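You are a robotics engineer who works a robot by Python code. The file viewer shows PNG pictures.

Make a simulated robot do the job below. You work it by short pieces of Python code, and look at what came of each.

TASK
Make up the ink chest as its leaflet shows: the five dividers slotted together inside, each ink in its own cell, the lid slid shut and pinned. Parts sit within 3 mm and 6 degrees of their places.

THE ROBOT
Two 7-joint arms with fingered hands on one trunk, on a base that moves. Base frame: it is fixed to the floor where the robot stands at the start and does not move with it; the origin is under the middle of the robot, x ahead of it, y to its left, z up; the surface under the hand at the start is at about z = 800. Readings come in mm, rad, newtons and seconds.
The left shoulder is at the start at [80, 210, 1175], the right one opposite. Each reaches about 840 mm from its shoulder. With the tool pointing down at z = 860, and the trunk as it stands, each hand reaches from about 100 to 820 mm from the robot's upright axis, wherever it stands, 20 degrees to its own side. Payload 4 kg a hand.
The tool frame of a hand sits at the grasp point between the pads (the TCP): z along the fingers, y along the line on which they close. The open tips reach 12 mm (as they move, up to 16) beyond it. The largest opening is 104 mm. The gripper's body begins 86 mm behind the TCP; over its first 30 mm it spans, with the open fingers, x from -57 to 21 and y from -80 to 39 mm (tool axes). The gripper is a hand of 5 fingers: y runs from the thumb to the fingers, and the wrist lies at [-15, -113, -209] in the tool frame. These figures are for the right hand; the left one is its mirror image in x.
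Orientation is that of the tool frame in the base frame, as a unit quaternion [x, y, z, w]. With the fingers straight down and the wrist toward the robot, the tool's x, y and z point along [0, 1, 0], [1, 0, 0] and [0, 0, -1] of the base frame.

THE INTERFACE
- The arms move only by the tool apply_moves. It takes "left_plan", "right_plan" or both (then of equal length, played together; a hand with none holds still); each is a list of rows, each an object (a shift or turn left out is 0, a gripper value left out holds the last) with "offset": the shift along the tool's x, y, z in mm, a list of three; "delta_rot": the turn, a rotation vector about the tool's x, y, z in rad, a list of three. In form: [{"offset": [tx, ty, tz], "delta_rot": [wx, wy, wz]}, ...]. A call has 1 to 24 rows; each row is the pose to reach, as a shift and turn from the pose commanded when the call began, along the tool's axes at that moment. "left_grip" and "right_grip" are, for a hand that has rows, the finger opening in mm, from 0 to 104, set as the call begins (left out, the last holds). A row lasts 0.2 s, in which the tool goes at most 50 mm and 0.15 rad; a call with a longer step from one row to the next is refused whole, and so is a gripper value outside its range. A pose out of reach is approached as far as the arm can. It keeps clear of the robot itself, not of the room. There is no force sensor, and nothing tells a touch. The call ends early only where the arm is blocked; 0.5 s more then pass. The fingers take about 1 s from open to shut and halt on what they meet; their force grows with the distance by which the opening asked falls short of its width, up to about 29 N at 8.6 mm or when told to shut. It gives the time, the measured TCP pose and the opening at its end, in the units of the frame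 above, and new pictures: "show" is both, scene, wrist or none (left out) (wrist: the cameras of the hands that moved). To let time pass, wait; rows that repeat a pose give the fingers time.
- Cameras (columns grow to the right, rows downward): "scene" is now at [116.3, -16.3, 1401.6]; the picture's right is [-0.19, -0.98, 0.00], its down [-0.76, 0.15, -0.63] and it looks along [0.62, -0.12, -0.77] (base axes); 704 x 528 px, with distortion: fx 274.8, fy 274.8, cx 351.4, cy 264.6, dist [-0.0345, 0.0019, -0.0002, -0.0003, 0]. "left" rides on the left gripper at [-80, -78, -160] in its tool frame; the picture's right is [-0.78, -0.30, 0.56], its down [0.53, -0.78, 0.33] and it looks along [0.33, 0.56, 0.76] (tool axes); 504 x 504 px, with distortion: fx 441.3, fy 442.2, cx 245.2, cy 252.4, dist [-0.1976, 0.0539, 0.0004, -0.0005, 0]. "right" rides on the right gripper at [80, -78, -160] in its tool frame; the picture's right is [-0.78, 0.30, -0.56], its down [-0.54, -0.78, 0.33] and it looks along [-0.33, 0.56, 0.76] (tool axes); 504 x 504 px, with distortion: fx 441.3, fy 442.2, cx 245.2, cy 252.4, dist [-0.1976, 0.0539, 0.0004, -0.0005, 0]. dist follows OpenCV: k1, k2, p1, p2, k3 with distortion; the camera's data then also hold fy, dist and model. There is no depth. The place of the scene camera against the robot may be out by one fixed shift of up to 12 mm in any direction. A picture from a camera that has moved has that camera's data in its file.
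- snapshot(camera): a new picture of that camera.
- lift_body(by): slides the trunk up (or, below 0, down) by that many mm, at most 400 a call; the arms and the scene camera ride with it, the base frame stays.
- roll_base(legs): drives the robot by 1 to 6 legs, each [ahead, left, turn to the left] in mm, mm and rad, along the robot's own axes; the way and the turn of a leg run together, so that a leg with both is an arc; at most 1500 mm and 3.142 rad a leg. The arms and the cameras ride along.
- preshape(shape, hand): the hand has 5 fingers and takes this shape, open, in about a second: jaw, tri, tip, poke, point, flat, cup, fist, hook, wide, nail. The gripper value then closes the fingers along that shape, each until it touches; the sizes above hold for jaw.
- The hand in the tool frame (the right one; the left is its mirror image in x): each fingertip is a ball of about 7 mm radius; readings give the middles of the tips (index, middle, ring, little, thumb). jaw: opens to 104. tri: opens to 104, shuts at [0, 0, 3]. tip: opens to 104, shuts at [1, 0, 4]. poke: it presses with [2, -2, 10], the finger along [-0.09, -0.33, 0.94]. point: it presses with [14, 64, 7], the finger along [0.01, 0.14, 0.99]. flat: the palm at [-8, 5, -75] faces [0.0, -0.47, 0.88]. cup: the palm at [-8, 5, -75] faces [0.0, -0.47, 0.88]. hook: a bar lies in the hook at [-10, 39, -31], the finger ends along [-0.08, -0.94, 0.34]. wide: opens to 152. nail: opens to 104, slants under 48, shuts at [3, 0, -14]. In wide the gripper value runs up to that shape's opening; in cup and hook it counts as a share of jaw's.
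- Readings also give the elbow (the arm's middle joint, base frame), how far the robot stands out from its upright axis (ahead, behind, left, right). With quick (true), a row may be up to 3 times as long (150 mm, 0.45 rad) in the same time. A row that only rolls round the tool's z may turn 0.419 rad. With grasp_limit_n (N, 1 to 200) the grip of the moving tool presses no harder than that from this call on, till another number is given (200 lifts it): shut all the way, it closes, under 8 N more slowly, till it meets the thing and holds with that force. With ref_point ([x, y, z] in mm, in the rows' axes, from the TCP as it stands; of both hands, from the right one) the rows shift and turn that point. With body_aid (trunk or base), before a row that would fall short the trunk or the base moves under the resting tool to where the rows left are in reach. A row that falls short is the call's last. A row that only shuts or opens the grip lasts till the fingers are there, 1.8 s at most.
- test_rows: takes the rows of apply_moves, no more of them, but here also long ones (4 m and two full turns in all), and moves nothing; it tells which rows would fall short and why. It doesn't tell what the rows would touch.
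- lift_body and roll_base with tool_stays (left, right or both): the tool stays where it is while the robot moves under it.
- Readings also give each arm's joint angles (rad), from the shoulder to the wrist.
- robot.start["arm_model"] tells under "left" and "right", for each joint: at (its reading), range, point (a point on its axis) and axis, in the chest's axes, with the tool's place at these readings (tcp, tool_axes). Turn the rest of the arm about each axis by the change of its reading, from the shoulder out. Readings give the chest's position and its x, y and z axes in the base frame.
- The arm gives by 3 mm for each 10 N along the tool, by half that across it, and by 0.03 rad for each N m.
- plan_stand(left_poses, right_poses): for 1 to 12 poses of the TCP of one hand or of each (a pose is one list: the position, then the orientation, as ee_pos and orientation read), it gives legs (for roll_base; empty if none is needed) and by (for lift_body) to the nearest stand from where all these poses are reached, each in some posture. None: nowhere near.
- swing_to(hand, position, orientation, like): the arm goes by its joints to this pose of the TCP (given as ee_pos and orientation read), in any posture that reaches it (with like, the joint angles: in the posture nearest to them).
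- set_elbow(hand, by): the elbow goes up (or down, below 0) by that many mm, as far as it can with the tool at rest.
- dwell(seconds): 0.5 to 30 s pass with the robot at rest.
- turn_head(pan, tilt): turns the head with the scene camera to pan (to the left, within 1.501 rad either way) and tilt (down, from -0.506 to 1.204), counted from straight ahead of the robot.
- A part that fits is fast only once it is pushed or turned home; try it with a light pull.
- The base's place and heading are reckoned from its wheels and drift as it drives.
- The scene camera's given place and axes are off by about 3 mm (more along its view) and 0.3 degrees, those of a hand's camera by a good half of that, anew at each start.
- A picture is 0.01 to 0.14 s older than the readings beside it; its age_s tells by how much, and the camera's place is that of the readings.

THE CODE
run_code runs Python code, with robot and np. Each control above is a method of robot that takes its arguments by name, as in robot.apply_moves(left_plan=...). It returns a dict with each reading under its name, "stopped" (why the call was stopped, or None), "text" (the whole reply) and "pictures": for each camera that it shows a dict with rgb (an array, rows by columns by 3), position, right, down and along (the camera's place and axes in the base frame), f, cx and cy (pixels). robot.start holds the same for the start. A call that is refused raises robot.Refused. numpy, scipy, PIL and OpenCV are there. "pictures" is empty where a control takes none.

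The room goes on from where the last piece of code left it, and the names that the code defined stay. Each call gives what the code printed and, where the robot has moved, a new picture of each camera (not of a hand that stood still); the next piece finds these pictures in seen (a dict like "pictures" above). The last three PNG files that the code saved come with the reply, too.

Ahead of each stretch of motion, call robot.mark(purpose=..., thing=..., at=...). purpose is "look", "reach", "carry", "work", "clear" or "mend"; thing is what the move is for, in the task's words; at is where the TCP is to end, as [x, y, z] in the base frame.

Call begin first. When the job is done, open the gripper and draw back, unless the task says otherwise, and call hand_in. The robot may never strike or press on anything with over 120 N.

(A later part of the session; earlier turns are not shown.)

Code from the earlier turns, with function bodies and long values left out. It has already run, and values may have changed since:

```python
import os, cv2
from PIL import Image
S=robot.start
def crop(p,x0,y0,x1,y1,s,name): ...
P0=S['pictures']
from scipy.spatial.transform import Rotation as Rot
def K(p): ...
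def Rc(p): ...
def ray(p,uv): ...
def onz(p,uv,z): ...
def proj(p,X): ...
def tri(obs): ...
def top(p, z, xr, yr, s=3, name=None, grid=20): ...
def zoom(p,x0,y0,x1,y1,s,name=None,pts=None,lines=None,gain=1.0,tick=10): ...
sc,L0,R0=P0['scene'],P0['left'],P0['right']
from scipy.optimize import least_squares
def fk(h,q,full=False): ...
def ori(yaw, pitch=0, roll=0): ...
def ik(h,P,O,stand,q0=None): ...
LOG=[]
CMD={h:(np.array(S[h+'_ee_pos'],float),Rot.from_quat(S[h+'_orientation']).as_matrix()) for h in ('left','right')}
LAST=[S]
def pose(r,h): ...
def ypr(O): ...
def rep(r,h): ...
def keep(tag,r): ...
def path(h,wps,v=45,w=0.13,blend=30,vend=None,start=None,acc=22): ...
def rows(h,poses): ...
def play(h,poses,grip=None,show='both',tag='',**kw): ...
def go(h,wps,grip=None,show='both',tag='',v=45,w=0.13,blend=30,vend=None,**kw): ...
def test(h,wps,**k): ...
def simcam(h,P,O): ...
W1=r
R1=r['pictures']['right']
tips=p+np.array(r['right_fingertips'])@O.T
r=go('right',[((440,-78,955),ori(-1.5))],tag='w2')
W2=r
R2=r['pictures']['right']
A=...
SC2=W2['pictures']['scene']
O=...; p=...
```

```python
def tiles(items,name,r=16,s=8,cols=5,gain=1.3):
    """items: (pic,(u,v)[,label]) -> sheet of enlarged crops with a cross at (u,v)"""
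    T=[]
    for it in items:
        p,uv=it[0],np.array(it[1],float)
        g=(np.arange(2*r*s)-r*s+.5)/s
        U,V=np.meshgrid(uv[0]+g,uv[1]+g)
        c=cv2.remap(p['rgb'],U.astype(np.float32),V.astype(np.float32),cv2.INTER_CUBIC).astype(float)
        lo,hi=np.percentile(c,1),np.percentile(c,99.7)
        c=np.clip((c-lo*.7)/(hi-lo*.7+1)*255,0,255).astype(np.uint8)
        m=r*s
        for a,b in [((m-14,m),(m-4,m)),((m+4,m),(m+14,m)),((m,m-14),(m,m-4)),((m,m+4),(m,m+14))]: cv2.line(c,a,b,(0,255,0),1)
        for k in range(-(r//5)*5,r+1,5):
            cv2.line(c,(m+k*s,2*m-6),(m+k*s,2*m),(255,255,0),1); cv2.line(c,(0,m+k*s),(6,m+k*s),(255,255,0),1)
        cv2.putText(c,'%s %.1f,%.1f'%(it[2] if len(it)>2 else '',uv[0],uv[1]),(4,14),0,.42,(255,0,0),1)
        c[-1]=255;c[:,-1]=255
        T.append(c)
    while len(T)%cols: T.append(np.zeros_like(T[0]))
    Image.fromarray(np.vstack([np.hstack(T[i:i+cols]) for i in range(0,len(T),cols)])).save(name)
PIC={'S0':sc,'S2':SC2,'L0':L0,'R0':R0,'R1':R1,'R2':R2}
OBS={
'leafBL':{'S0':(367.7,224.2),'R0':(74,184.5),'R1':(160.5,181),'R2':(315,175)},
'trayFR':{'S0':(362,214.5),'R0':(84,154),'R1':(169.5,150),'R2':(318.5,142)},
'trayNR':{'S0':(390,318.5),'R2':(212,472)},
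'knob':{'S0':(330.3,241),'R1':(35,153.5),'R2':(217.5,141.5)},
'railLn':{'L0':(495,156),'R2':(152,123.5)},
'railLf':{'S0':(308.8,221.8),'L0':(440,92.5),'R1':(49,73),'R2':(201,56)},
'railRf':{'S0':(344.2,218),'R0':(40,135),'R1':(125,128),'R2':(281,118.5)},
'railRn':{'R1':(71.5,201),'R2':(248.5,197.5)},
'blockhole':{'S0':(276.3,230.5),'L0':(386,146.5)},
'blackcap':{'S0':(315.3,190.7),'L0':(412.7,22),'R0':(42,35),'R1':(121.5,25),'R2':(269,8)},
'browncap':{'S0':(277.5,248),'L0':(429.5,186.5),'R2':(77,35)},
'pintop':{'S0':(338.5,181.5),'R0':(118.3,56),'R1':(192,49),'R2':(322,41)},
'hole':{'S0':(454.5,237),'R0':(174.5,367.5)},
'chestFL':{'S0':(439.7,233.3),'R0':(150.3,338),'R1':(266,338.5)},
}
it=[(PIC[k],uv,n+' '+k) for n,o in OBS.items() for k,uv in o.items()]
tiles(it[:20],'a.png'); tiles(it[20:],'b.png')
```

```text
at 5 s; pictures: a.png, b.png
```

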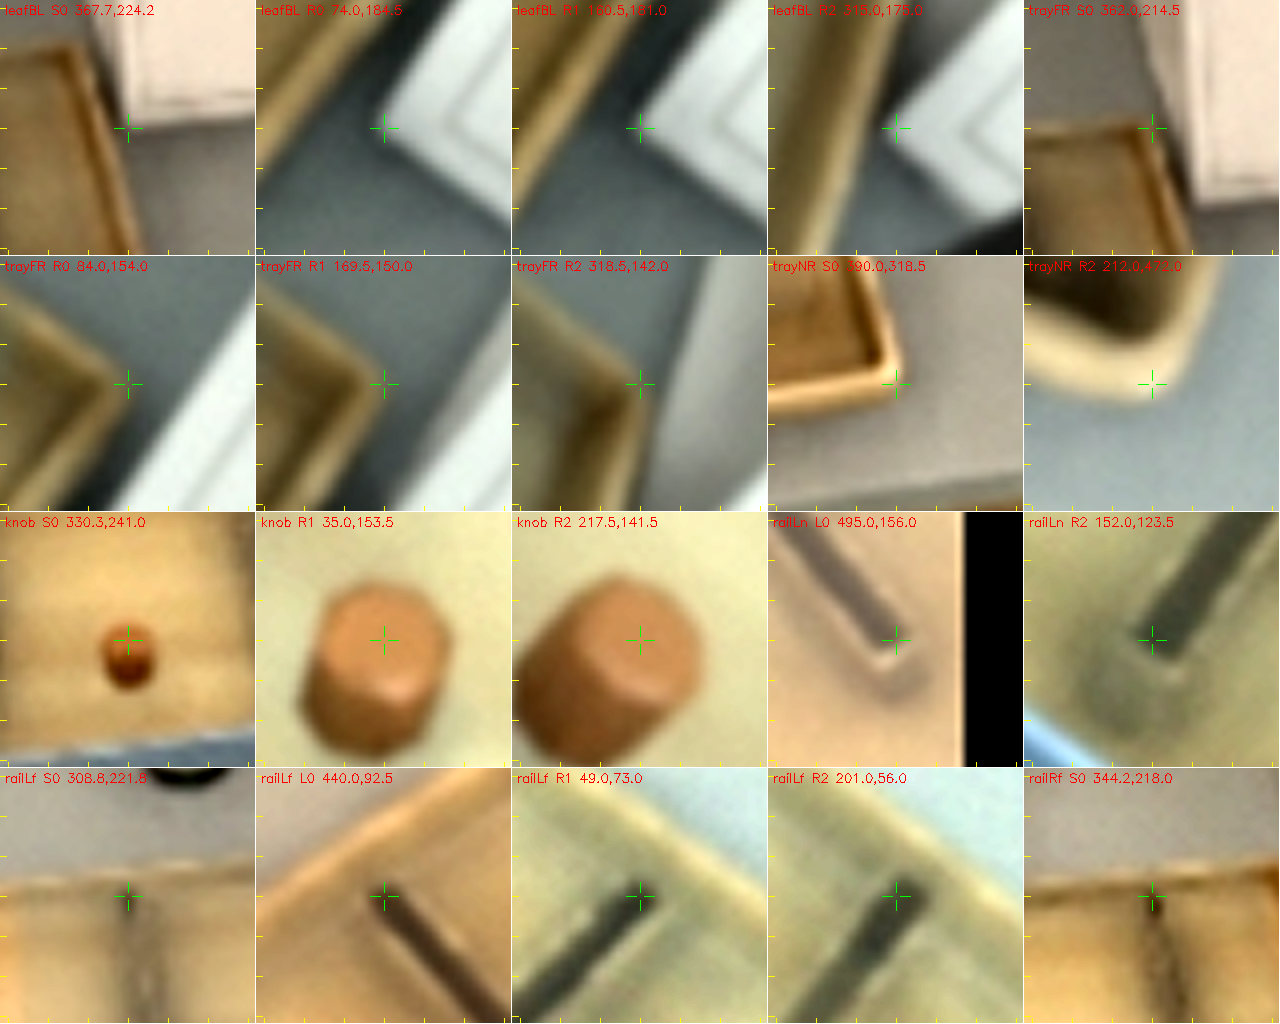

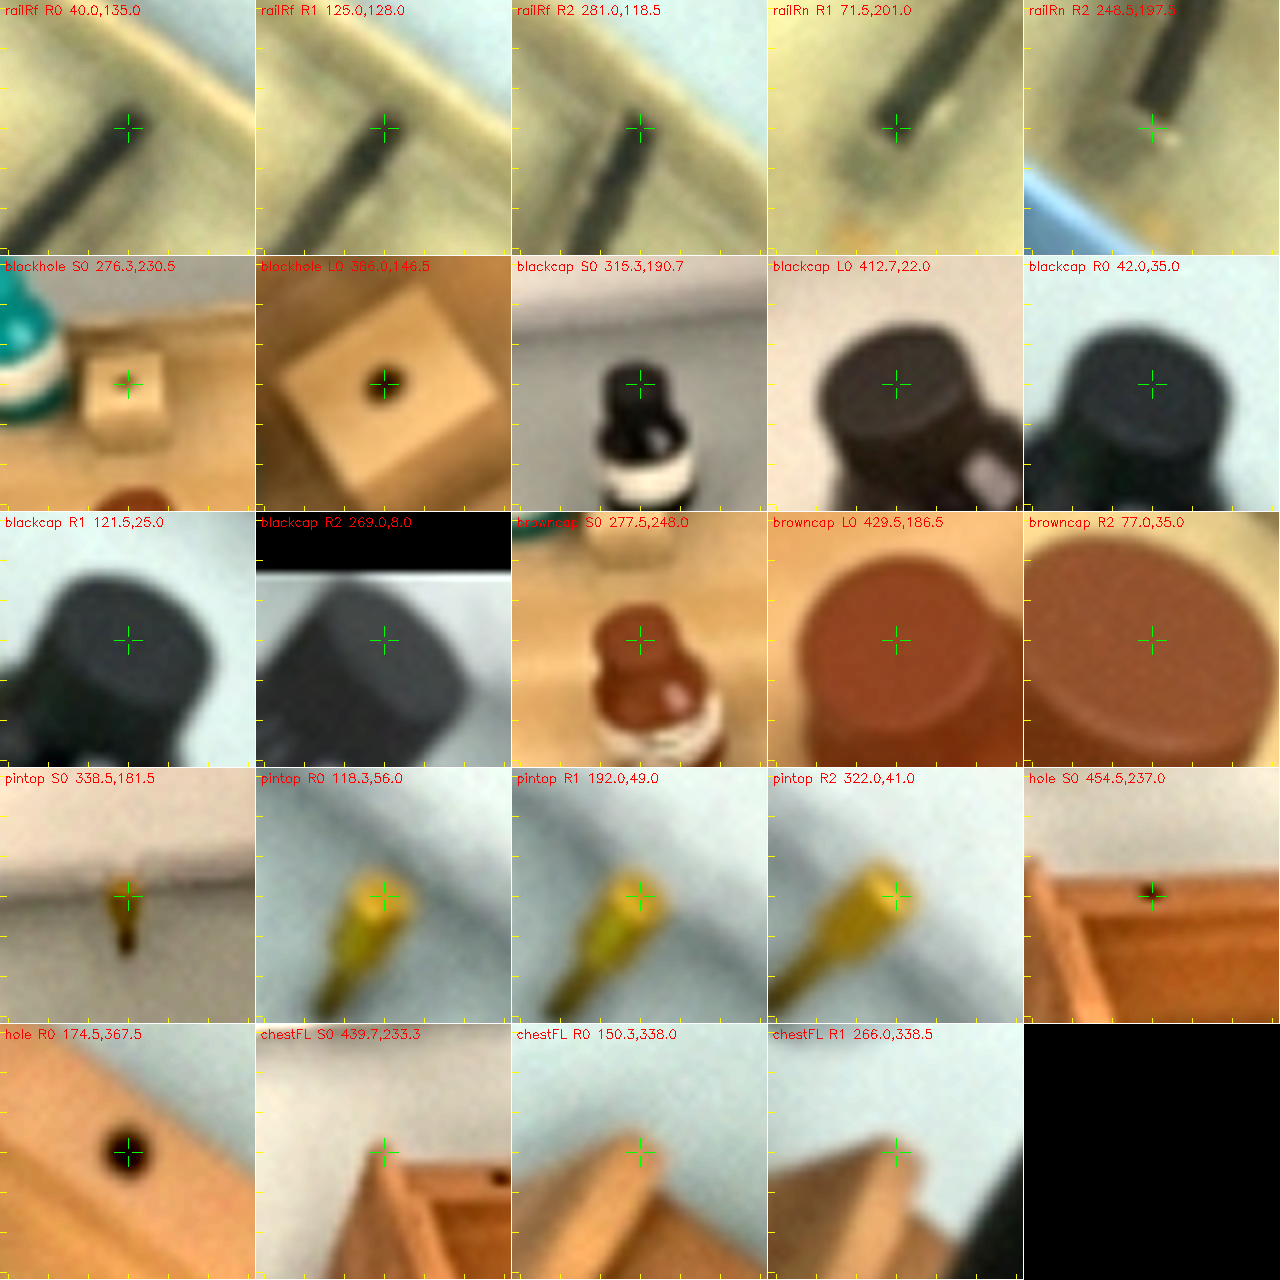

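```python
OBS.update({
'leafBL':{'S0':(367.5,224.3),'R0':(72.7,184.3),'R1':(159.3,181),'R2':(313.6,175)},
'knob':{'S0':(330.3,241.2),'R1':(35,153.7),'R2':(216.7,141.7)},
'railLn':{'L0':(495.3,156.6),'R2':(151.7,124.6)},
'railLf':{'S0':(308.8,221.4),'L0':(439.3,91.7),'R1':(50,72),'R2':(203,55)},
'railRf':{'S0':(344.2,217.7),'R0':(41.5,133.5),'R1':(126.3,126.8),'R2':(281,117)},
'railRn':{'R1':(70.3,202),'R2':(248,195.7)},
'blockhole':{'S0':(275.8,230.4),'L0':(386,146.6)},
'blackcap':{'S0':(314.9,190.6),'L0':(412.8,21.7),'R0':(41.7,35.6),'R1':(122,24.7),'R2':(270.5,9)},
'browncap':{'S0':(276.9,247.8),'L0':(429.6,186.9),'R2':(75.5,35.6)},
'pintop':{'R0':(118.1,56.1),'R1':(191.7,49),'R2':(321.2,40.5)},
'hole':{'S0':(454.3,236.7),'R0':(174.5,367.5)},
'chestFL':{'S0':(439.4,232.8),'R0':(150.6,337.6),'R1':(266.2,338.5)}})
del OBS['trayNR']
def patch(p,X,e1,e2,r,res):
    g=np.arange(-r,r+1e-6,res); A_,B_=np.meshgrid(g,g)
    u=proj(p,X+A_[...,None]*e1+B_[...,None]*e2).astype(np.float32)
    h,w=p['rgb'].shape[:2]
    if u[...,0].min()<1 or u[...,1].min()<1 or u[...,0].max()>w-2 or u[...,1].max()>h-2: return None
    return cv2.remap(p['rgb'].astype(np.float32).mean(2),u[...,0],u[...,1],cv2.INTER_CUBIC)
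def match(pa,pb,X,e1,e2,r=16,sr=14,res=.5,blur=2.5):
    a=patch(pa,X,e1,e2,r,res); b=patch(pb,X,e1,e2,r+sr,res)
    if a is None or b is None: return None
    a=cv2.GaussianBlur(a,(0,0),blur); b=cv2.GaussianBlur(b,(0,0),blur)
    a=a[4:-4,4:-4];b=b[4:-4,4:-4]
    m=cv2.matchTemplate(b,a,cv2.TM_CCOEFF_NORMED); i,j=np.unravel_index(m.argmax(),m.shape)
    if min(i,j)<1 or max(i,j)>m.shape[0]-2: return None
    di=.5*(m[i-1,j]-m[i+1,j])/(m[i-1,j]-2*m[i,j]+m[i+1,j]); dj=.5*(m[i,j-1]-m[i,j+1])/(m[i,j-1]-2*m[i,j]+m[i,j+1])
    c=(m.shape[0]-1)/2
    return proj(pb,X+(j+dj-c)*res*e1+(i+di-c)*res*e2),float(m[i,j])
LB=np.array([730,-189,815.]); LT=np.array([792.5,-546.7,1109.4])
e1=np.array([-0.024,-1,0.]); e1/=np.linalg.norm(e1); d=LT-LB; e2=d-e1*(d@e1); print(d@e1,np.linalg.norm(e2)); e2/=np.linalg.norm(e2); nL=np.cross(e1,e2)
def onpl(p,uv,X0,n):
    d=ray(p,uv); return p['position']+d*((X0-p['position'])@n)/(d@n)
ims=[]
for k in ('S2','R0','R1','R2'):
    A_,B_=np.meshgrid(np.arange(-20,390,.7),np.arange(330,-20,-.7))
    u=proj(PIC[k],LB+A_[...,None]*e1+B_[...,None]*e2).astype(np.float32)
    ims.append(cv2.remap(PIC[k]['rgb'],u[...,0],u[...,1],cv2.INTER_CUBIC))
Image.fromarray(np.vstack([np.hstack(ims[:2]),np.hstack(ims[2:])])).save('a.png')
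```

```text
356.0974586957179 302.8555759936601
at 5 s; pictures: a.png
```

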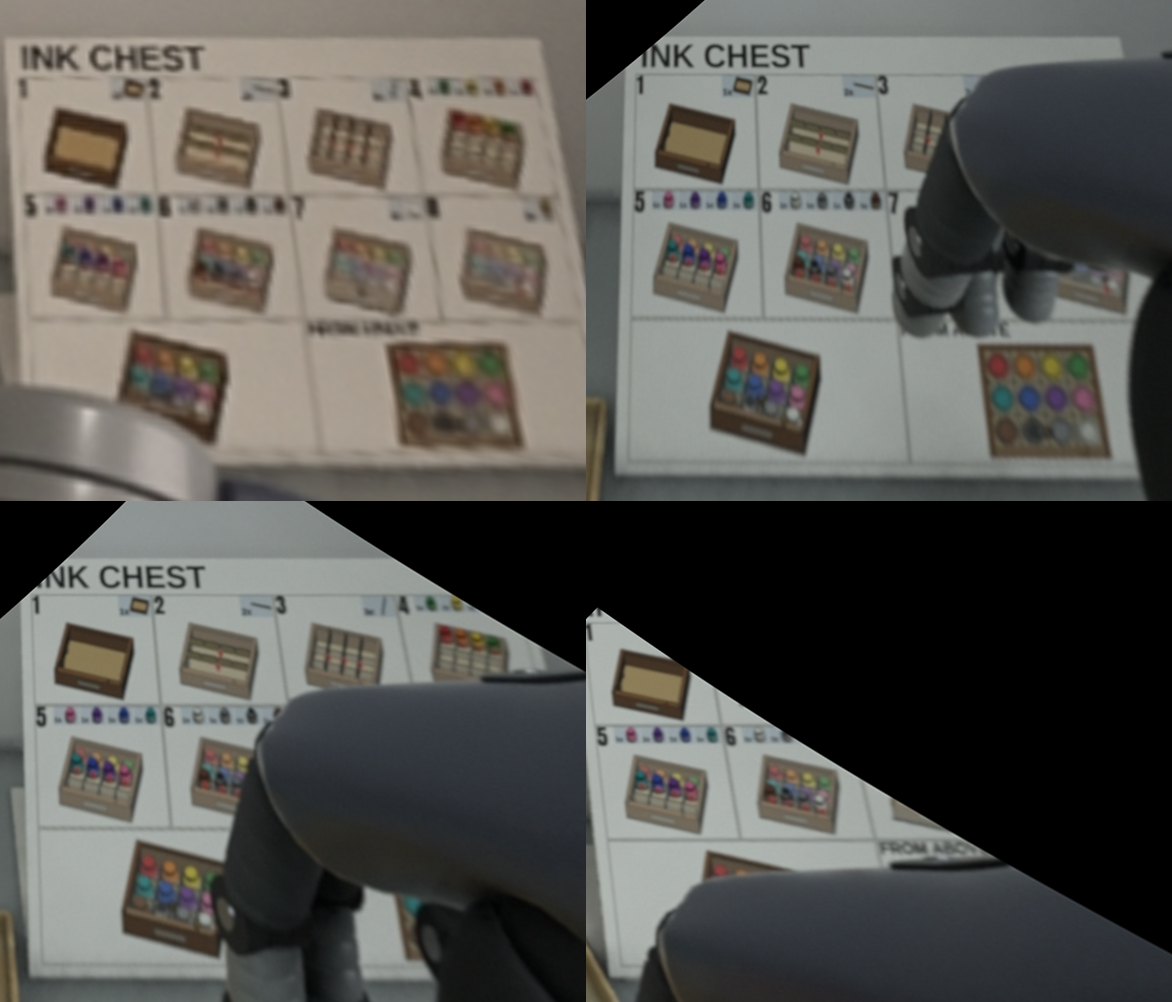

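```python
LB=np.array([730,-189,815.])
best=[]
for ang in range(15,40,2):
    e2=np.array([np.sin(np.radians(ang)),-0.024*np.sin(np.radians(ang)),np.cos(np.radians(ang))]); nL=np.cross(e1,e2)
    c=[onpl(SC2,uv,LB,nL) for uv in [(361.3,118),(499.8,110.3),(367.5,224.3),(491,209.8)]]
    print(ang,[np.round([(x-LB)@e1,(x-LB)@e2],0).tolist() for x in c])
```

```text
15 [[-16.0, 303.0], [361.0, 302.0], [-3.0, 5.0], [413.0, 7.0]]
17 [[-14.0, 302.0], [368.0, 300.0], [-3.0, 5.0], [413.0, 7.0]]
19 [[-12.0, 301.0], [376.0, 299.0], [-3.0, 5.0], [414.0, 7.0]]
21 [[-10.0, 301.0], [383.0, 299.0], [-3.0, 5.0], [414.0, 7.0]]
23 [[-8.0, 300.0], [390.0, 299.0], [-3.0, 5.0], [414.0, 7.0]]
25 [[-6.0, 301.0], [397.0, 299.0], [-3.0, 5.0], [414.0, 7.0]]
27 [[-4.0, 301.0], [404.0, 299.0], [-2.0, 5.0], [414.0, 7.0]]
29 [[-2.0, 302.0], [412.0, 300.0], [-2.0, 5.0], [415.0, 7.0]]
31 [[0.0, 304.0], [419.0, 302.0], [-2.0, 5.0], [415.0, 7.0]]
33 [[2.0, 305.0], [426.0, 303.0], [-2.0, 5.0], [415.0, 7.0]]
35 [[5.0, 307.0], [434.0, 305.0], [-2.0, 5.0], [415.0, 7.0]]
37 [[7.0, 310.0], [441.0, 308.0], [-2.0, 5.0], [415.0, 7.0]]
39 [[9.0, 313.0], [449.0, 311.0], [-2.0, 5.0], [415.0, 7.0]]
at 5 s; pictures: none, as the robot has not moved
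```

```python
ang=30; e2=np.array([np.sin(np.radians(ang)),-0.024*np.sin(np.radians(ang)),np.cos(np.radians(ang))]); nL=np.cross(e1,e2)
n=0
for a_ in range(25,420,40):
    for b_ in range(30,290,36):
        X=LB+a_*e1+b_*e2
        for ref in ('R0','R1'):
            pa=patch(PIC[ref],X,e1,e2,16,.5)
            if pa is None or pa.std()<12: continue
            gx,gy=np.gradient(cv2.GaussianBlur(pa,(0,0),2.5)); ev=np.linalg.eigvalsh([[np.mean(gx*gx),np.mean(gx*gy)],[np.mean(gx*gy),np.mean(gy*gy)]])
            if ev[0]<0.25*ev[1]: continue
            o={ref:tuple(proj(PIC[ref],X))}
            for k in ('S2','R0','R1','R2'):
                if k==ref: continue
                m=match(PIC[ref],PIC[k],X,e1,e2)
                if m and m[1]>0.95: o[k]=tuple(m[0])
            if len(o)>=2 and 'S2' in o:
                OBS['leaf%d_%d'%(a_,b_)]=o; n+=1; break
print(n,{k:sum(k in o for o in OBS.values()) for k in PIC})
CAM={'S':'scene','L':'left','R':'right'}
MNT={k:np.zeros(6) for k in 'SLR'}; DP={}
def corr(p,c,dp=None):
    # c: shift (camera axes, mm) and turn (camera axes, deg); dp: the same for one picture
    q=dict(p); M=Rc(p); c=np.array(c)+(0 if dp is None else dp)
    q['position']=p['position']+c[:3]@M
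    M2=Rot.from_rotvec(np.radians(c[3:])).as_matrix().T@M
    q['right'],q['down'],q['along']=M2
    return q
FIX=[]  # (pic key, uv, X(function of nothing), sigma)
def tipsW(r,h):
    p,O=pose(r,h); return p+np.array(r[h+'_fingertips'])@O.T
tiles([(PIC[k],proj(PIC[k],tipsW(r_,'right')[i]),k+str(i)) for k,r_ in (('R1',W1),('R2',W2)) for i in (0,1,4)],'a.png',r=24,s=8,cols=3)
```

```text
21 {'S0': 10, 'S2': 21, 'L0': 5, 'R0': 26, 'R1': 23, 'R2': 13}
at 5 s; pictures: a.png
```

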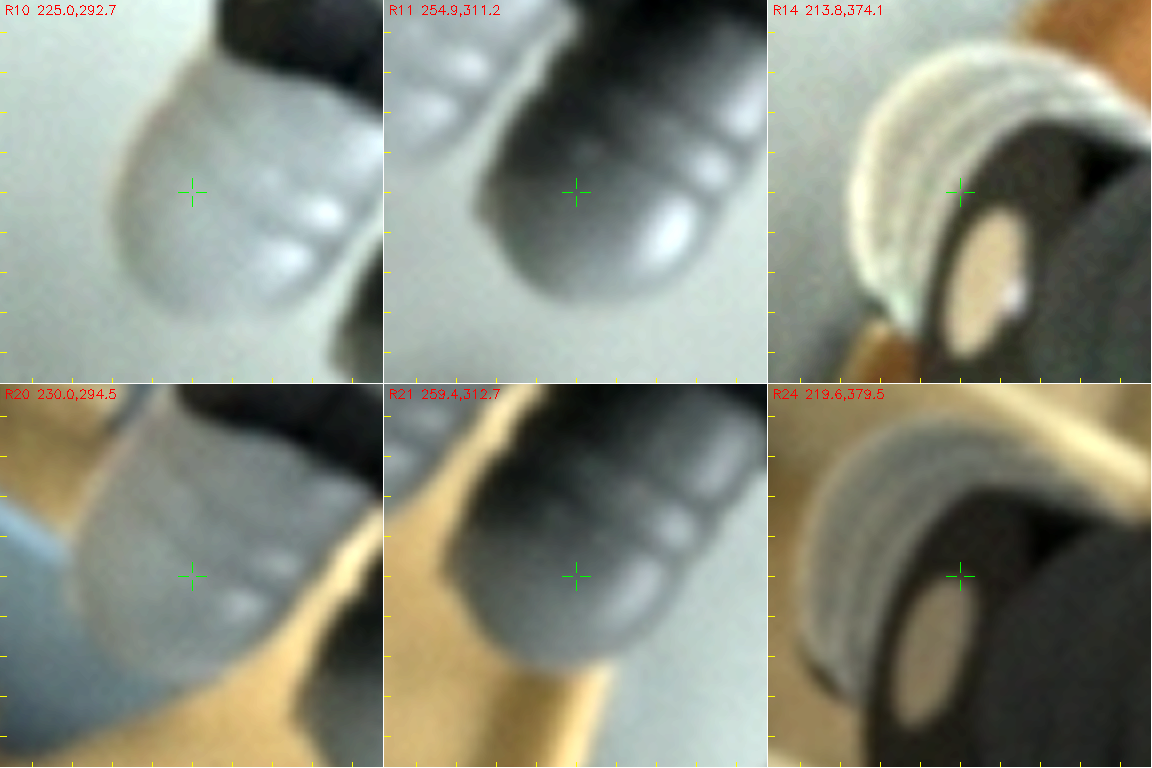

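```python
for tag,r_ in [('S',S)]+LOG:
    print(tag,r_['left_ee_pos'],r_['left_orientation'],r_['right_ee_pos'],r_['right_orientation'],r_['chest position'],r_['robot x, y, heading'])
l=robot.snapshot(camera='left')['pictures']['left']; print(l['position'],L0['position'],Rc(l).round(4),Rc(L0).round(4))
for i in range(3):
    c=robot.snapshot(camera='right')['pictures']['right']; print(c['position'],R2['position'],(Rc(c)-Rc(R2)).round(4).tolist(), np.abs(c['rgb'].astype(float)-R2['rgb']).mean())
# image shift of the resting left camera and of the scene camera
def shift(a,b,box):
    x0,y0,x1,y1=box
    return cv2.phaseCorrelate(a['rgb'][y0:y1,x0:x1].mean(2),b['rgb'][y0:y1,x0:x1].mean(2),cv2.createHanningWindow((x1-x0,y1-y0),cv2.CV_64F))
print(shift(L0,l,(260,100,500,420)), shift(sc,SC2,(150,190,290,340)), shift(sc,W1['pictures']['scene'],(150,190,290,340)))
```

```text
S [451.7, 202.2, 1147.2] [0.707, 0.707, -0.001, 0.0] [507.0, -305.6, 1152.6] [0.707, 0.707, -0.001, -0.001] [2.9, -0.3, 1176.3] [1.5, -1.0, 0.003]
preshape [451.9, 202.2, 1147.7] [0.707, 0.707, -0.001, 0.0] [507.2, -305.7, 1153.0] [0.707, 0.707, -0.001, -0.001] [2.8, -0.3, 1176.3] [1.5, -1.0, 0.003]
w1 [451.4, 202.4, 1147.3] [0.707, 0.707, -0.001, 0.0] [477.6, -214.9, 1076.4] [0.713, 0.701, 0.003, 0.002] [2.7, -0.2, 1176.8] [1.5, -1.0, 0.003]
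w2 [450.9, 202.1, 1147.7] [0.707, 0.707, -0.001, 0.0] [439.4, -78.7, 956.2] [0.717, 0.697, 0.002, 0.002] [2.6, -0.1, 1174.8] [1.5, -1.0, 0.003]
[ 373.3  122.7 1308.4] [ 373.4  120.4 1308.5] [[-0.3  -0.78 -0.56]
 [-0.78  0.54 -0.33]
 [ 0.55  0.33 -0.76]] [[-0.3  -0.78 -0.56]
 [-0.78  0.53 -0.33]
 [ 0.55  0.33 -0.76]]
[ 363.4    4.6 1116.4] [ 363.4    4.6 1116.4] [[0.0, 0.0, 0.0], [0.0, 0.0, 0.0], [0.0, 0.0, 0.0]] 1.9424603174603174
[ 363.4    4.6 1116.4] [ 363.4    4.6 1116.4] [[0.0, 0.0, 0.0], [0.0, 0.0, 0.0], [0.0, 0.0, 0.0]] 4.609281830015957
[ 363.4    4.6 1116.4] [ 363.4    4.6 1116.4] [[0.0, 0.0, 0.0], [0.0, 0.0, 0.0], [0.0, 0.0, 0.0]] 0.923655727723188
((0.10541207573598399, -0.6982421617195769), 0.9560975974142173) ((0.23638204860576195, -0.04783200120837705), 0.9784771454353313) ((0.18530407171358831, 0.13282106088547607), 0.998551528521337)
at 5 s; pictures: none, as the robot has not moved
```

```python
def ortho(M):
    U,_,Vt=np.linalg.svd(M); return U@Vt
MR=ortho(np.array([[-0.7763,0.2960,-0.5566],[-0.5350,-0.7764,0.3332],[-0.3335,0.5564,0.7610]]))
ML=MR.copy(); ML[:,0]*=-1; ML[0]*=-1
NOM={'right':(np.array([80,-78,-160.]),MR),'left':(np.array([-80,-78,-160.]),ML)}
def hpose(r,h):
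    p,O=pose(r,h)
    if h in r['pictures']:
        O2=ortho(Rc(r['pictures'][h]).T@NOM[h][1]); O=ortho(.6*O+.4*O2)
    return p,O
def rawcam(r,h,pic=None):
    q=dict(pic if pic is not None else r['pictures'][h])
    if h=='scene': return q
    p,O=hpose(r,h)
    q['position']=p+O@NOM[h][0]; q['right'],q['down'],q['along']=NOM[h][1]@O.T; q['hand']=(p,O)
    return q
PIC.update({'L0':rawcam(S,'left'),'R0':rawcam(S,'right'),'R1':rawcam(W1,'right'),'R2':rawcam(W2,'right')})
print(PIC['L0']['position'],L0['position'],PIC['L0']['right'],L0['right'])
# fingertip centres seen in the right camera: (tool point, pixel)
TIPS={'R':[((8.7,17.8,4.4),(229.7,293.6)),((-9.2,18.0,4.4),(258.0,310.6)),((0.5,-19.8,3.1),(217.5,376.3))],'L':[]}
def toolcam(k,c=None):
    h=CAM[k]; q=dict(P0[h]); q['position']=NOM[h][0]; q['right'],q['down'],q['along']=NOM[h][1]
    return corr(q,MNT[k] if c is None else c)
PTS={}
def BA(extra=None,verbose=True):
    names=[n for n in OBS if len(OBS[n])>=2]; pics=sorted({k for n in names for k in OBS[n]})
    for n in names:
        if n not in PTS: PTS[n]=tri([(corr(PIC[k],MNT[k[0]]),uv) for k,uv in OBS[n].items()])[0]
    idx={k:[i for i,n in enumerate(names) if k in OBS[n]] for k in pics}
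    uvs={k:np.array([OBS[names[i]][k] for i in idx[k]]) for k in pics}
    x0=np.r_[np.concatenate([MNT[k] for k in 'SLR']),np.concatenate([DP.get(k,np.zeros(6)) for k in pics]),np.concatenate([PTS[n] for n in names])]
    def un(x): return dict(zip('SLR',x[:18].reshape(3,6))),dict(zip(pics,x[18:18+6*len(pics)].reshape(-1,6))),x[18+6*len(pics):].reshape(-1,3)
    def f(x,parts=False):
        m,dp,X=un(x); R_=[];pp={}
        for k in pics:
            e=proj(corr(PIC[k],m[k[0]],dp[k]),X[idx[k]])-uvs[k]; pp[k]=e
            e=e.ravel()/(0.3 if k[0]=='S' else 0.45); R_.append(np.sign(e)*np.sqrt(2*4*(np.sqrt(1+e*e/4)-1)))
            R_.append(dp[k]/(np.r_[[.45]*3,[.06]*3] if k[0]=='S' else np.r_[[.4]*3,[.08]*3]))
        R_.append(m['S']/np.r_[[7]*3,[.3]*3]); R_+= [m[k]/np.r_[1.5,1.5,2.5,[.2]*3] for k in 'LR']
        for k in 'LR':
            for t,uv in TIPS[k]: R_.append((proj(toolcam(k,m[k]),t)-uv)/1.5)
        if extra: R_.append(np.ravel(extra(dict(zip(names,X)))))
        return pp if parts else np.concatenate(R_)
    s=least_squares(f,x0,x_scale='jac',max_nfev=30)
    m,dp,X=un(s.x); MNT.update(m); DP.update(dp); PTS.update(dict(zip(names,X)))
    cov=np.linalg.inv(s.jac.T@s.jac); sd=np.sqrt(np.diag(cov))
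    if verbose:
        for i,k in enumerate('SLR'): print(k,MNT[k],'+-',sd[6*i:6*i+6])
        pp=f(s.x,True)
        for k in pics:
            e=np.linalg.norm(pp[k],axis=1); print(k,len(e),'rms %.2f'%np.sqrt((e**2).mean()),'worst',names[idx[k][e.argmax()]],round(e.max(),2),'dp',dp[k])
    return dict(zip(names,sd[18+6*len(pics):].reshape(-1,3)))
def C(k): return corr(PIC[k],MNT[k[0]],DP.get(k))
sd=BA()
for n in PTS:
    if not n.startswith('leaf') or n=='leafBL': print(n,PTS[n],sd[n])
```

```text
[ 373.99  122.25 1307.37] [ 373.4  120.4 1308.5] [-0.3  -0.78 -0.56] [-0.3  -0.78 -0.56]
S [ 2.93  7.76  3.26 -0.05 -0.05 -0.07] +- [2.68 2.71 2.26 0.2  0.19 0.15]
L [ 0.04  0.02 -0.7   0.08  0.02  0.04] +- [1.36 1.21 2.09 0.15 0.16 0.16]
R [-0.19 -0.23  0.14 -0.04  0.01  0.13] +- [0.6  0.72 1.73 0.16 0.14 0.13]
L0 5 rms 0.11 worst blackcap 0.15 dp [ 0.    0.   -0.02  0.01  0.    0.01]
R0 26 rms 0.15 worst railRf 0.45 dp [-0.04 -0.18  0.05  0.04 -0.01  0.04]
R1 23 rms 0.16 worst trayFR 0.57 dp [ 0.08  0.08 -0.02 -0.03  0.03 -0.  ]
R2 13 rms 0.34 worst trayFR 0.86 dp [-0.04  0.07 -0.04 -0.02 -0.02 -0.02]
S0 10 rms 0.33 worst trayFR 0.93 dp [-0.07 -0.03 -0.01  0.02 -0.02 -0.02]
S2 21 rms 0.05 worst leaf25_174 0.13 dp [ 0.08  0.06  0.02 -0.02  0.02  0.01]
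leafBL [ 732.23 -188.85  807.33] [2.   1.41 2.54]
trayFR [ 774.37 -178.83  816.5 ] [2.19 1.44 2.58]
knob [648.57 -61.68 839.7 ] [1.82 1.13 2.44]
railLn [637.96  -6.42 820.54] [2.5  1.12 3.22]
railLf [765.99 -10.59 819.46] [2.37 1.3  2.66]
railRf [ 761.64 -120.25  820.44] [2.14 1.34 2.53]
railRn [ 635.29 -116.46  819.33] [1.76 1.22 2.51]
blockhole [735.6   90.39 827.71] [3.9  1.34 4.55]
blackcap [860.07 -42.93 862.16] [2.57 1.4  2.48]
browncap [626.99  80.9  866.18] [2.18 1.2  2.74]
pintop [ 940.22 -130.25  835.88] [3.17 1.65 2.86]
hole [ 569.1  -386.43  875.84] [1.75 1.85 3.28]
chestFL [ 582.17 -346.14  884.97] [1.58 1.59 2.69]
at 5 s; pictures: none, as the robot has not moved
```

```python
def T(obs): return tri([(C(k),uv) for k,uv in obs.items()])
print('blue near right',T({'R1':(21,300),'S0':(362.8,274.5)}))
print('blue far right',T({'R1':(66.5,229.5),'S0':(358,250.9)}))
print('blue far left',T({'R2':(128.5,128),'S0':(306.8,257.3)}))
print('blue near left',T({'R2':(75.5,201),'S0':(308.2,281.8)}))
print('long far right',T({'R1':(21.5,354.5),'R2':(244,367),'S0':(377,286.3)}))
print('long far left',T({'R2':(9,225.5),'S0':(299,297)}))
print('long near right',T({'R2':(226,419.5),'S0':(380.5,300.2)}))
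ims=[top(C(k),847,(410,630),(-170,60),2.6) for k in ('R2','S0','R1')]
Image.fromarray(np.hstack(ims[:2])).save('a.png')
top(C('R2'),847,(410,630),(-170,60),5,'b.png',grid=10)
```

```text
blue near right (array([ 513.86, -126.07,  845.06]), [1.24, 1.24])
blue far right (array([ 591.88, -128.74,  848.14]), [0.01, 0.01])
blue far left (array([606.4 ,   8.27, 835.44]), [0.07, 0.07])
blue near left (array([517.83,  11.04, 845.1 ]), [0.4, 0.4])
long far right (array([ 472.63, -150.38,  844.94]), [0.4, 0.6, 0.79])
long far left (array([478.2 ,  36.99, 844.59]), [0.16, 0.16])
long near right (array([ 431.8 , -148.5 ,  845.98]), [1.02, 1.02])
at 5 s; pictures: a.png, b.png
```

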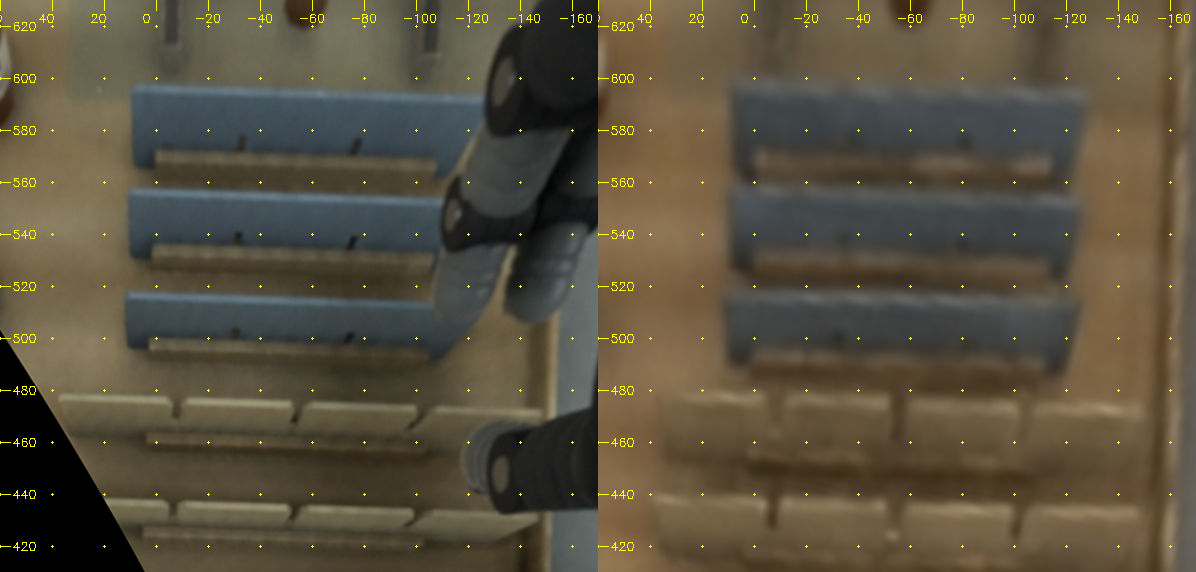

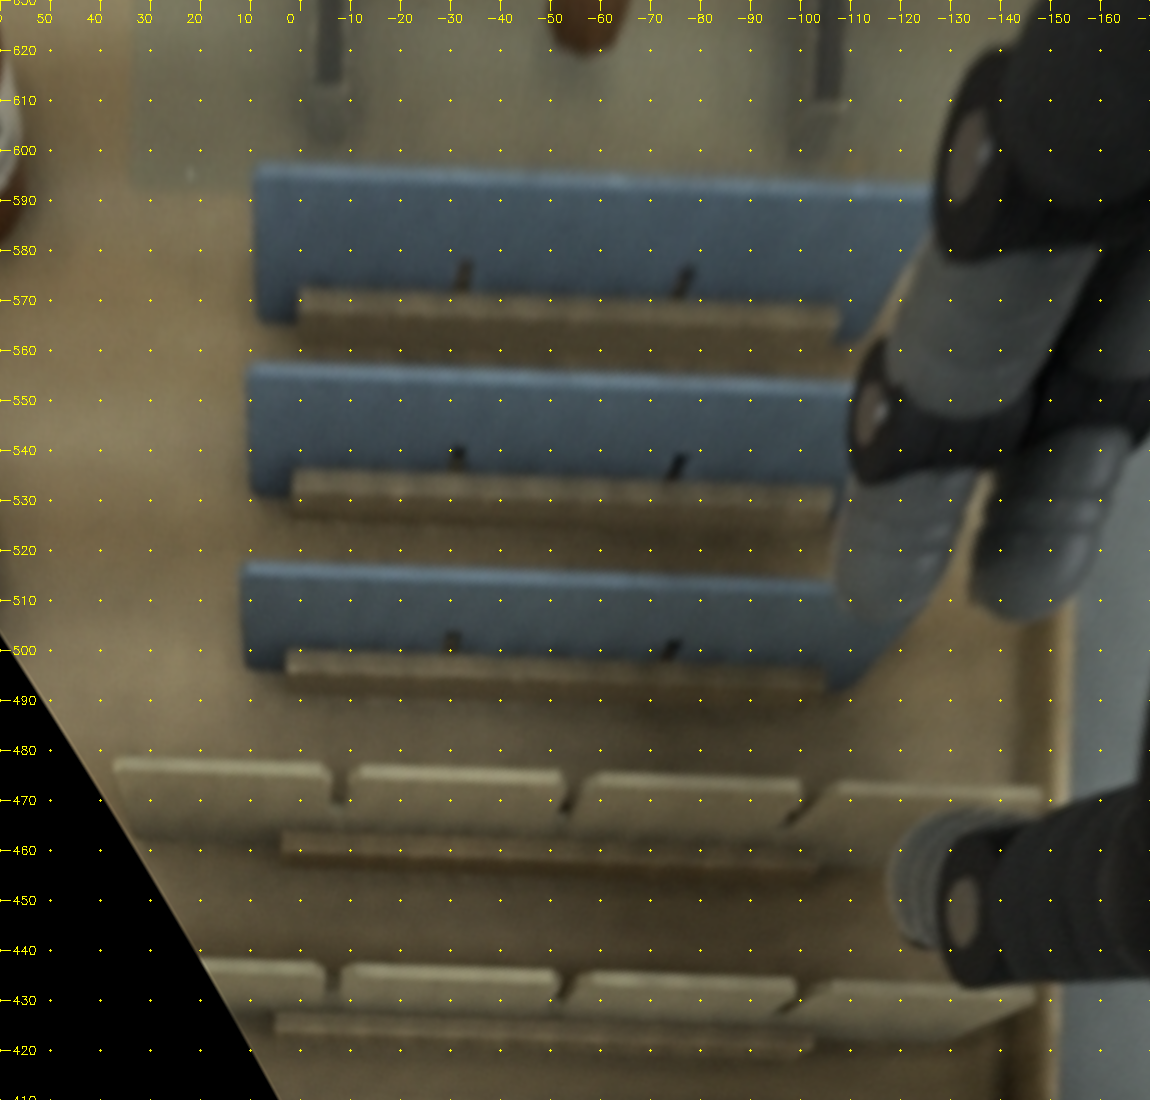

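```python
def side(pic,k,x=0,name=None,s=5):
    q=toolcam(k); q['rgb']=pic['rgb']
    ys=np.arange(-90,90,1/s); zs=np.arange(-130,40,1/s); Y,Z=np.meshgrid(ys,zs)
    u=proj(q,np.dstack([np.full_like(Y,x),Y,Z])).astype(np.float32)
    im=cv2.remap(q['rgb'],u[...,0],u[...,1],cv2.INTER_CUBIC); im=np.clip(im*1.6,0,255).astype(np.uint8)
    for y in range(-80,90,10):
        cv2.putText(im,str(y),(int((y+90)*s)-10,12),0,.35,(255,255,0),1)
        for z in range(-120,40,10): cv2.circle(im,(int((y+90)*s),int((z+130)*s)),1,(255,255,0),-1)
    for z in range(-120,40,10): cv2.putText(im,str(z),(2,int((z+130)*s)+4),0,.35,(255,255,0),1)
    if name: Image.fromarray(im).save(name)
    return im
q=toolcam('R')
for nm,uv,x in [('thumb IP',(217,386),9),('index DIP',(235.5,261),16),('index PIP',(269,224),17),('ring joint',(339,291),-17)]:
    print(nm,onpl(q,uv,np.array([x,0,0.]),np.array([1,0,0.])))
PIC['S1']=W1['pictures']['scene']
p,O=PIC['R1']['hand']
zoom(C('S1'),380,130,470,230,10,'a.png',pts=tipsW(W1,'right'),gain=1.8,lines=[[p+O@[0,y,z] for y,z in [(-47,-44),(47,-44)]],[p+O@[x,0,z] for x,z in [(-47,-44),(47,-44)]]])
zoom(C('S0'),440,60,560,200,8,'b.png',pts=tipsW(S,'right'),gain=1.8)
zoom(C('S0'),40,100,200,270,6,'c.png',pts=tipsW(S,'left'),gain=1.8)
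```

```text
thumb IP [  9.   -30.44 -16.57]
index DIP [16.   27.09 -6.79]
index PIP [ 17.    37.29 -28.53]
ring joint [-17.    19.89 -40.78]
at 5 s; pictures: a.png, b.png, c.png
```

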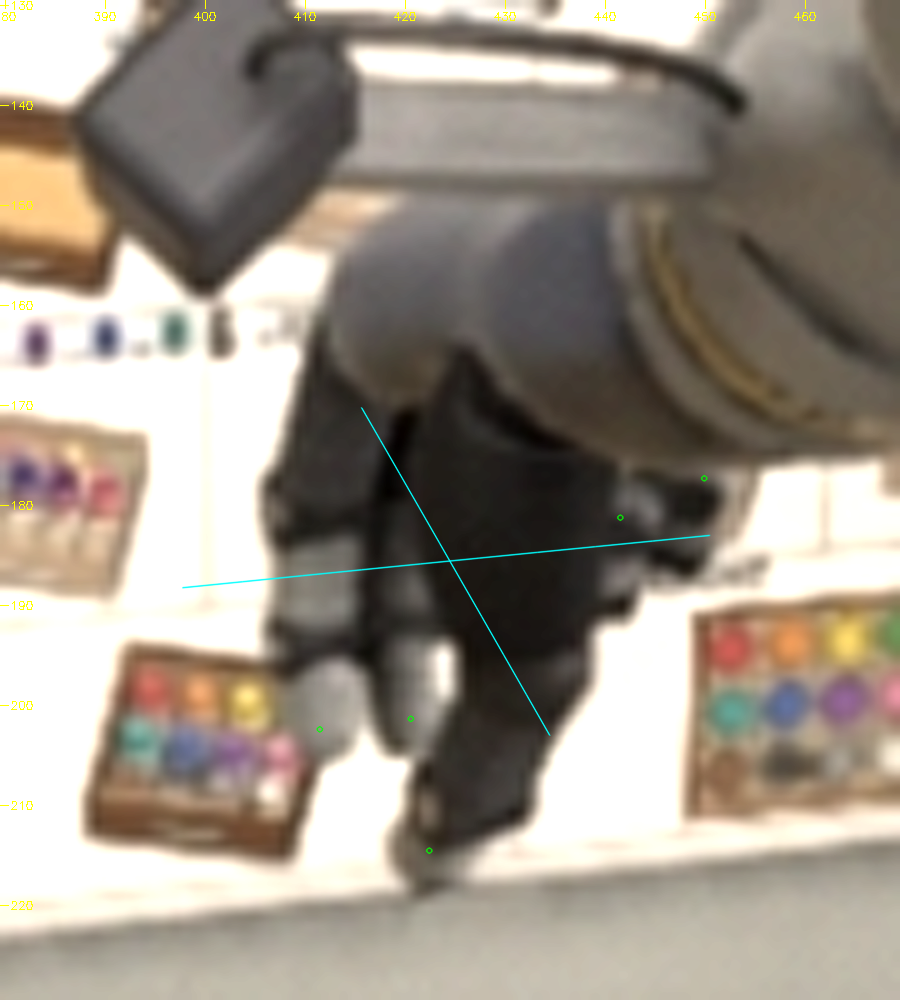

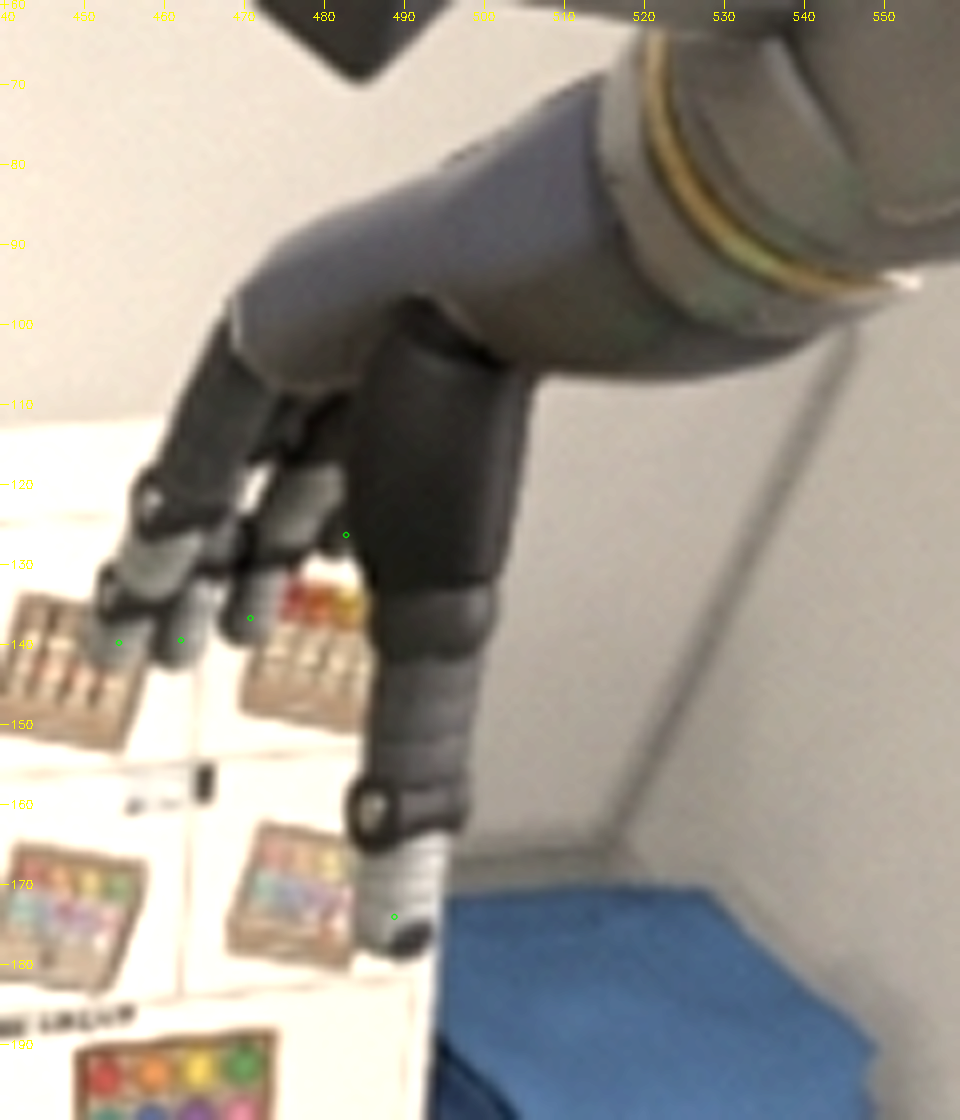

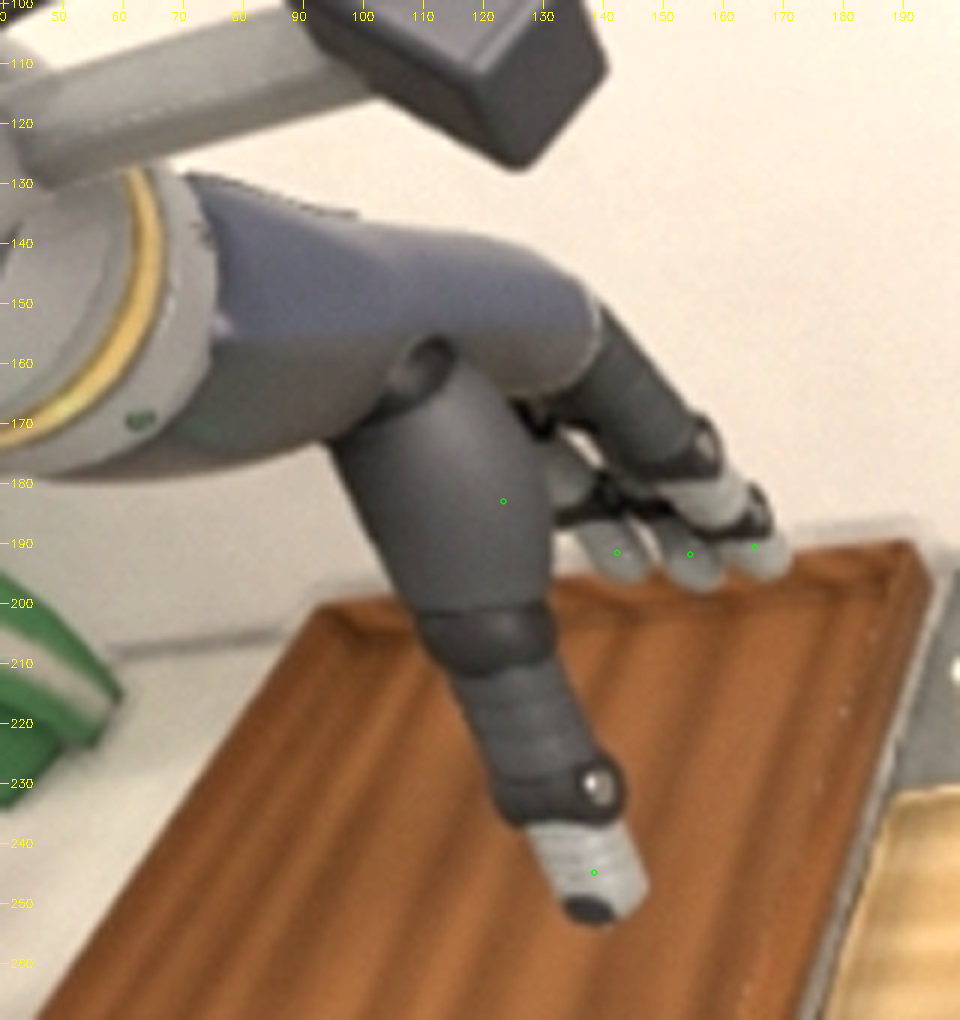

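```python
def sync(h,r=None,g=1.0,gr=None):
    r=r or LAST[0]; p,O=hpose(r,h); p0,O0=CMD[h]; gr=g if gr is None else gr
    CMD[h]=(p0+g*(p-p0),O0@Rot.from_rotvec(gr*Rot.from_matrix(O0.T@O).as_rotvec()).as_matrix())
sync('right',W2,0.9)
print(CMD['right'][0],ypr(CMD['right'][1]))
O=ori(-1.8)
G=np.array([436.7,-32,840.5])
robot.mark(purpose='reach',thing='long divider',at=G.tolist())
r=go('right',[(G+[0,0,45],O),(G,O,20)],grip=20,tag='g1',blend=20)
def reg(name,r,h):
    PIC[name]=rawcam(r,h); return C(name)
c=reg('R3',r,'right'); print(r['right_fingertips'])
top(c,845.5,(410,530),(-110,50),7,'a.png',grid=10)
```

```text
[439.46 -78.63 956.08] [-1.56  0.31 -0.01]
t=6.5 right pos [435.7 -31.5 841.4] ypr [-1.46 -0.16 -0.  ] err [-1.   0.5  0.9] gap 19.5 stopped None
[[8.6, 17.1, 3.3], [-9.1, 16.3, 4.1], [-24.3, -7.3, -56.6], [-36.5, -7.6, -62.1], [0.0, -17.9, 3.4]]
at 7 s; pictures: scene, right, a.png
```

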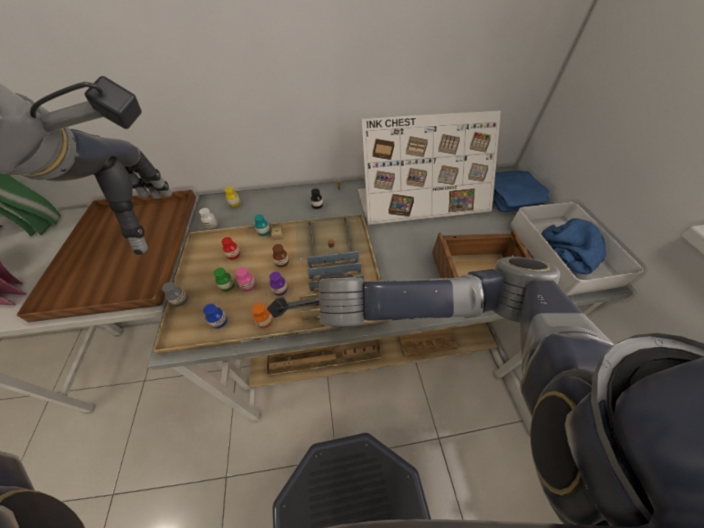

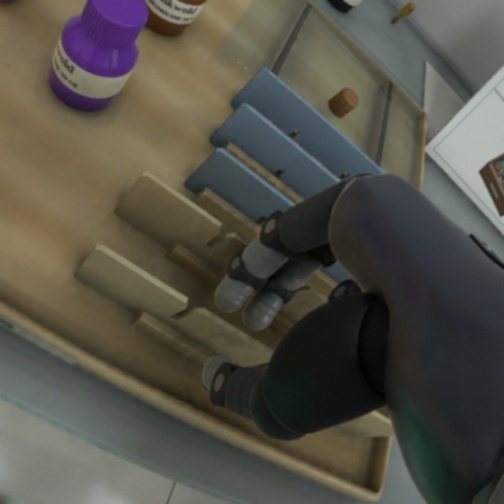

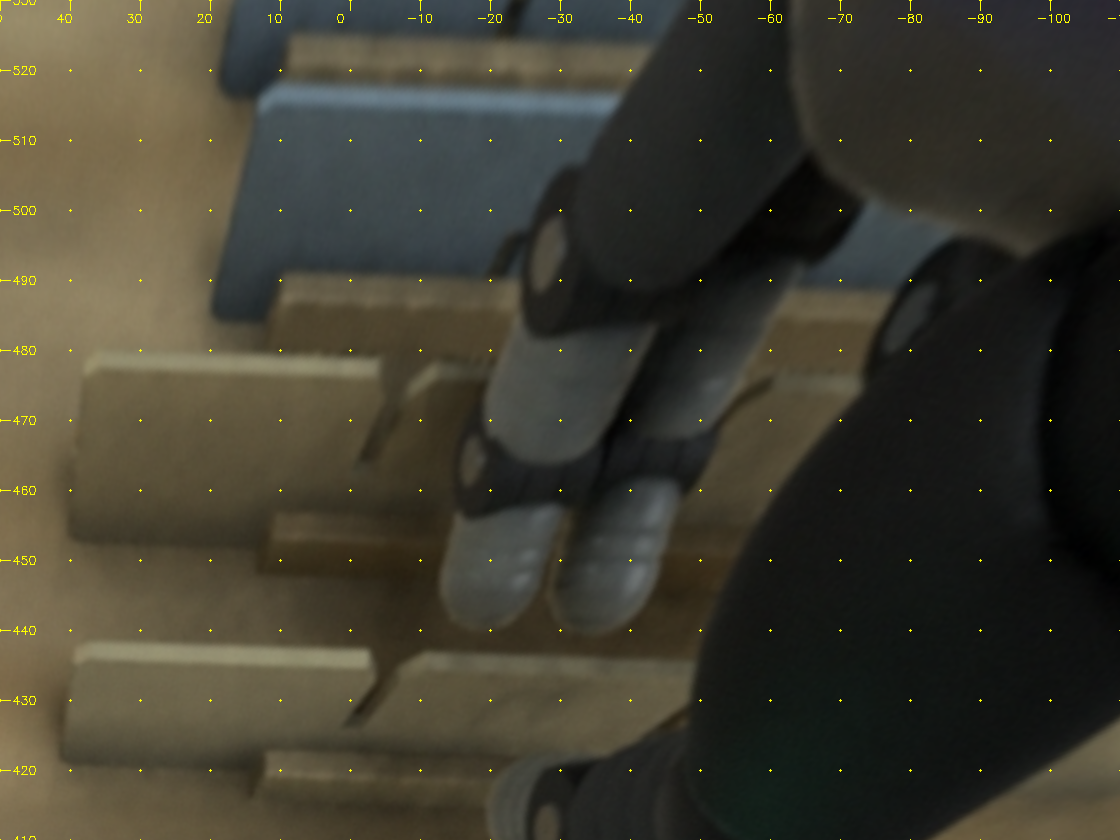

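```python
G1=r
r=play('right',[CMD['right']],grip=0,tag='g1c')
c=reg('R4',r,'right'); print(r['right_fingertips'])
zoom(c,40,200,300,440,4.5,'a.png',gain=1.5,tick=20)
```

```text
t=7.8 right pos [436.  -31.8 841.5] ypr [-1.46 -0.32 -0.  ] err [-0.7  0.2  1. ] gap 0.0 stopped None
[[8.3, 5.0, 3.1], [-8.0, 5.1, 4.8], [-24.3, -7.3, -56.6], [-36.3, -7.0, -62.3], [-0.8, -7.2, 2.9]]
at 8 s; pictures: scene, right, a.png
```

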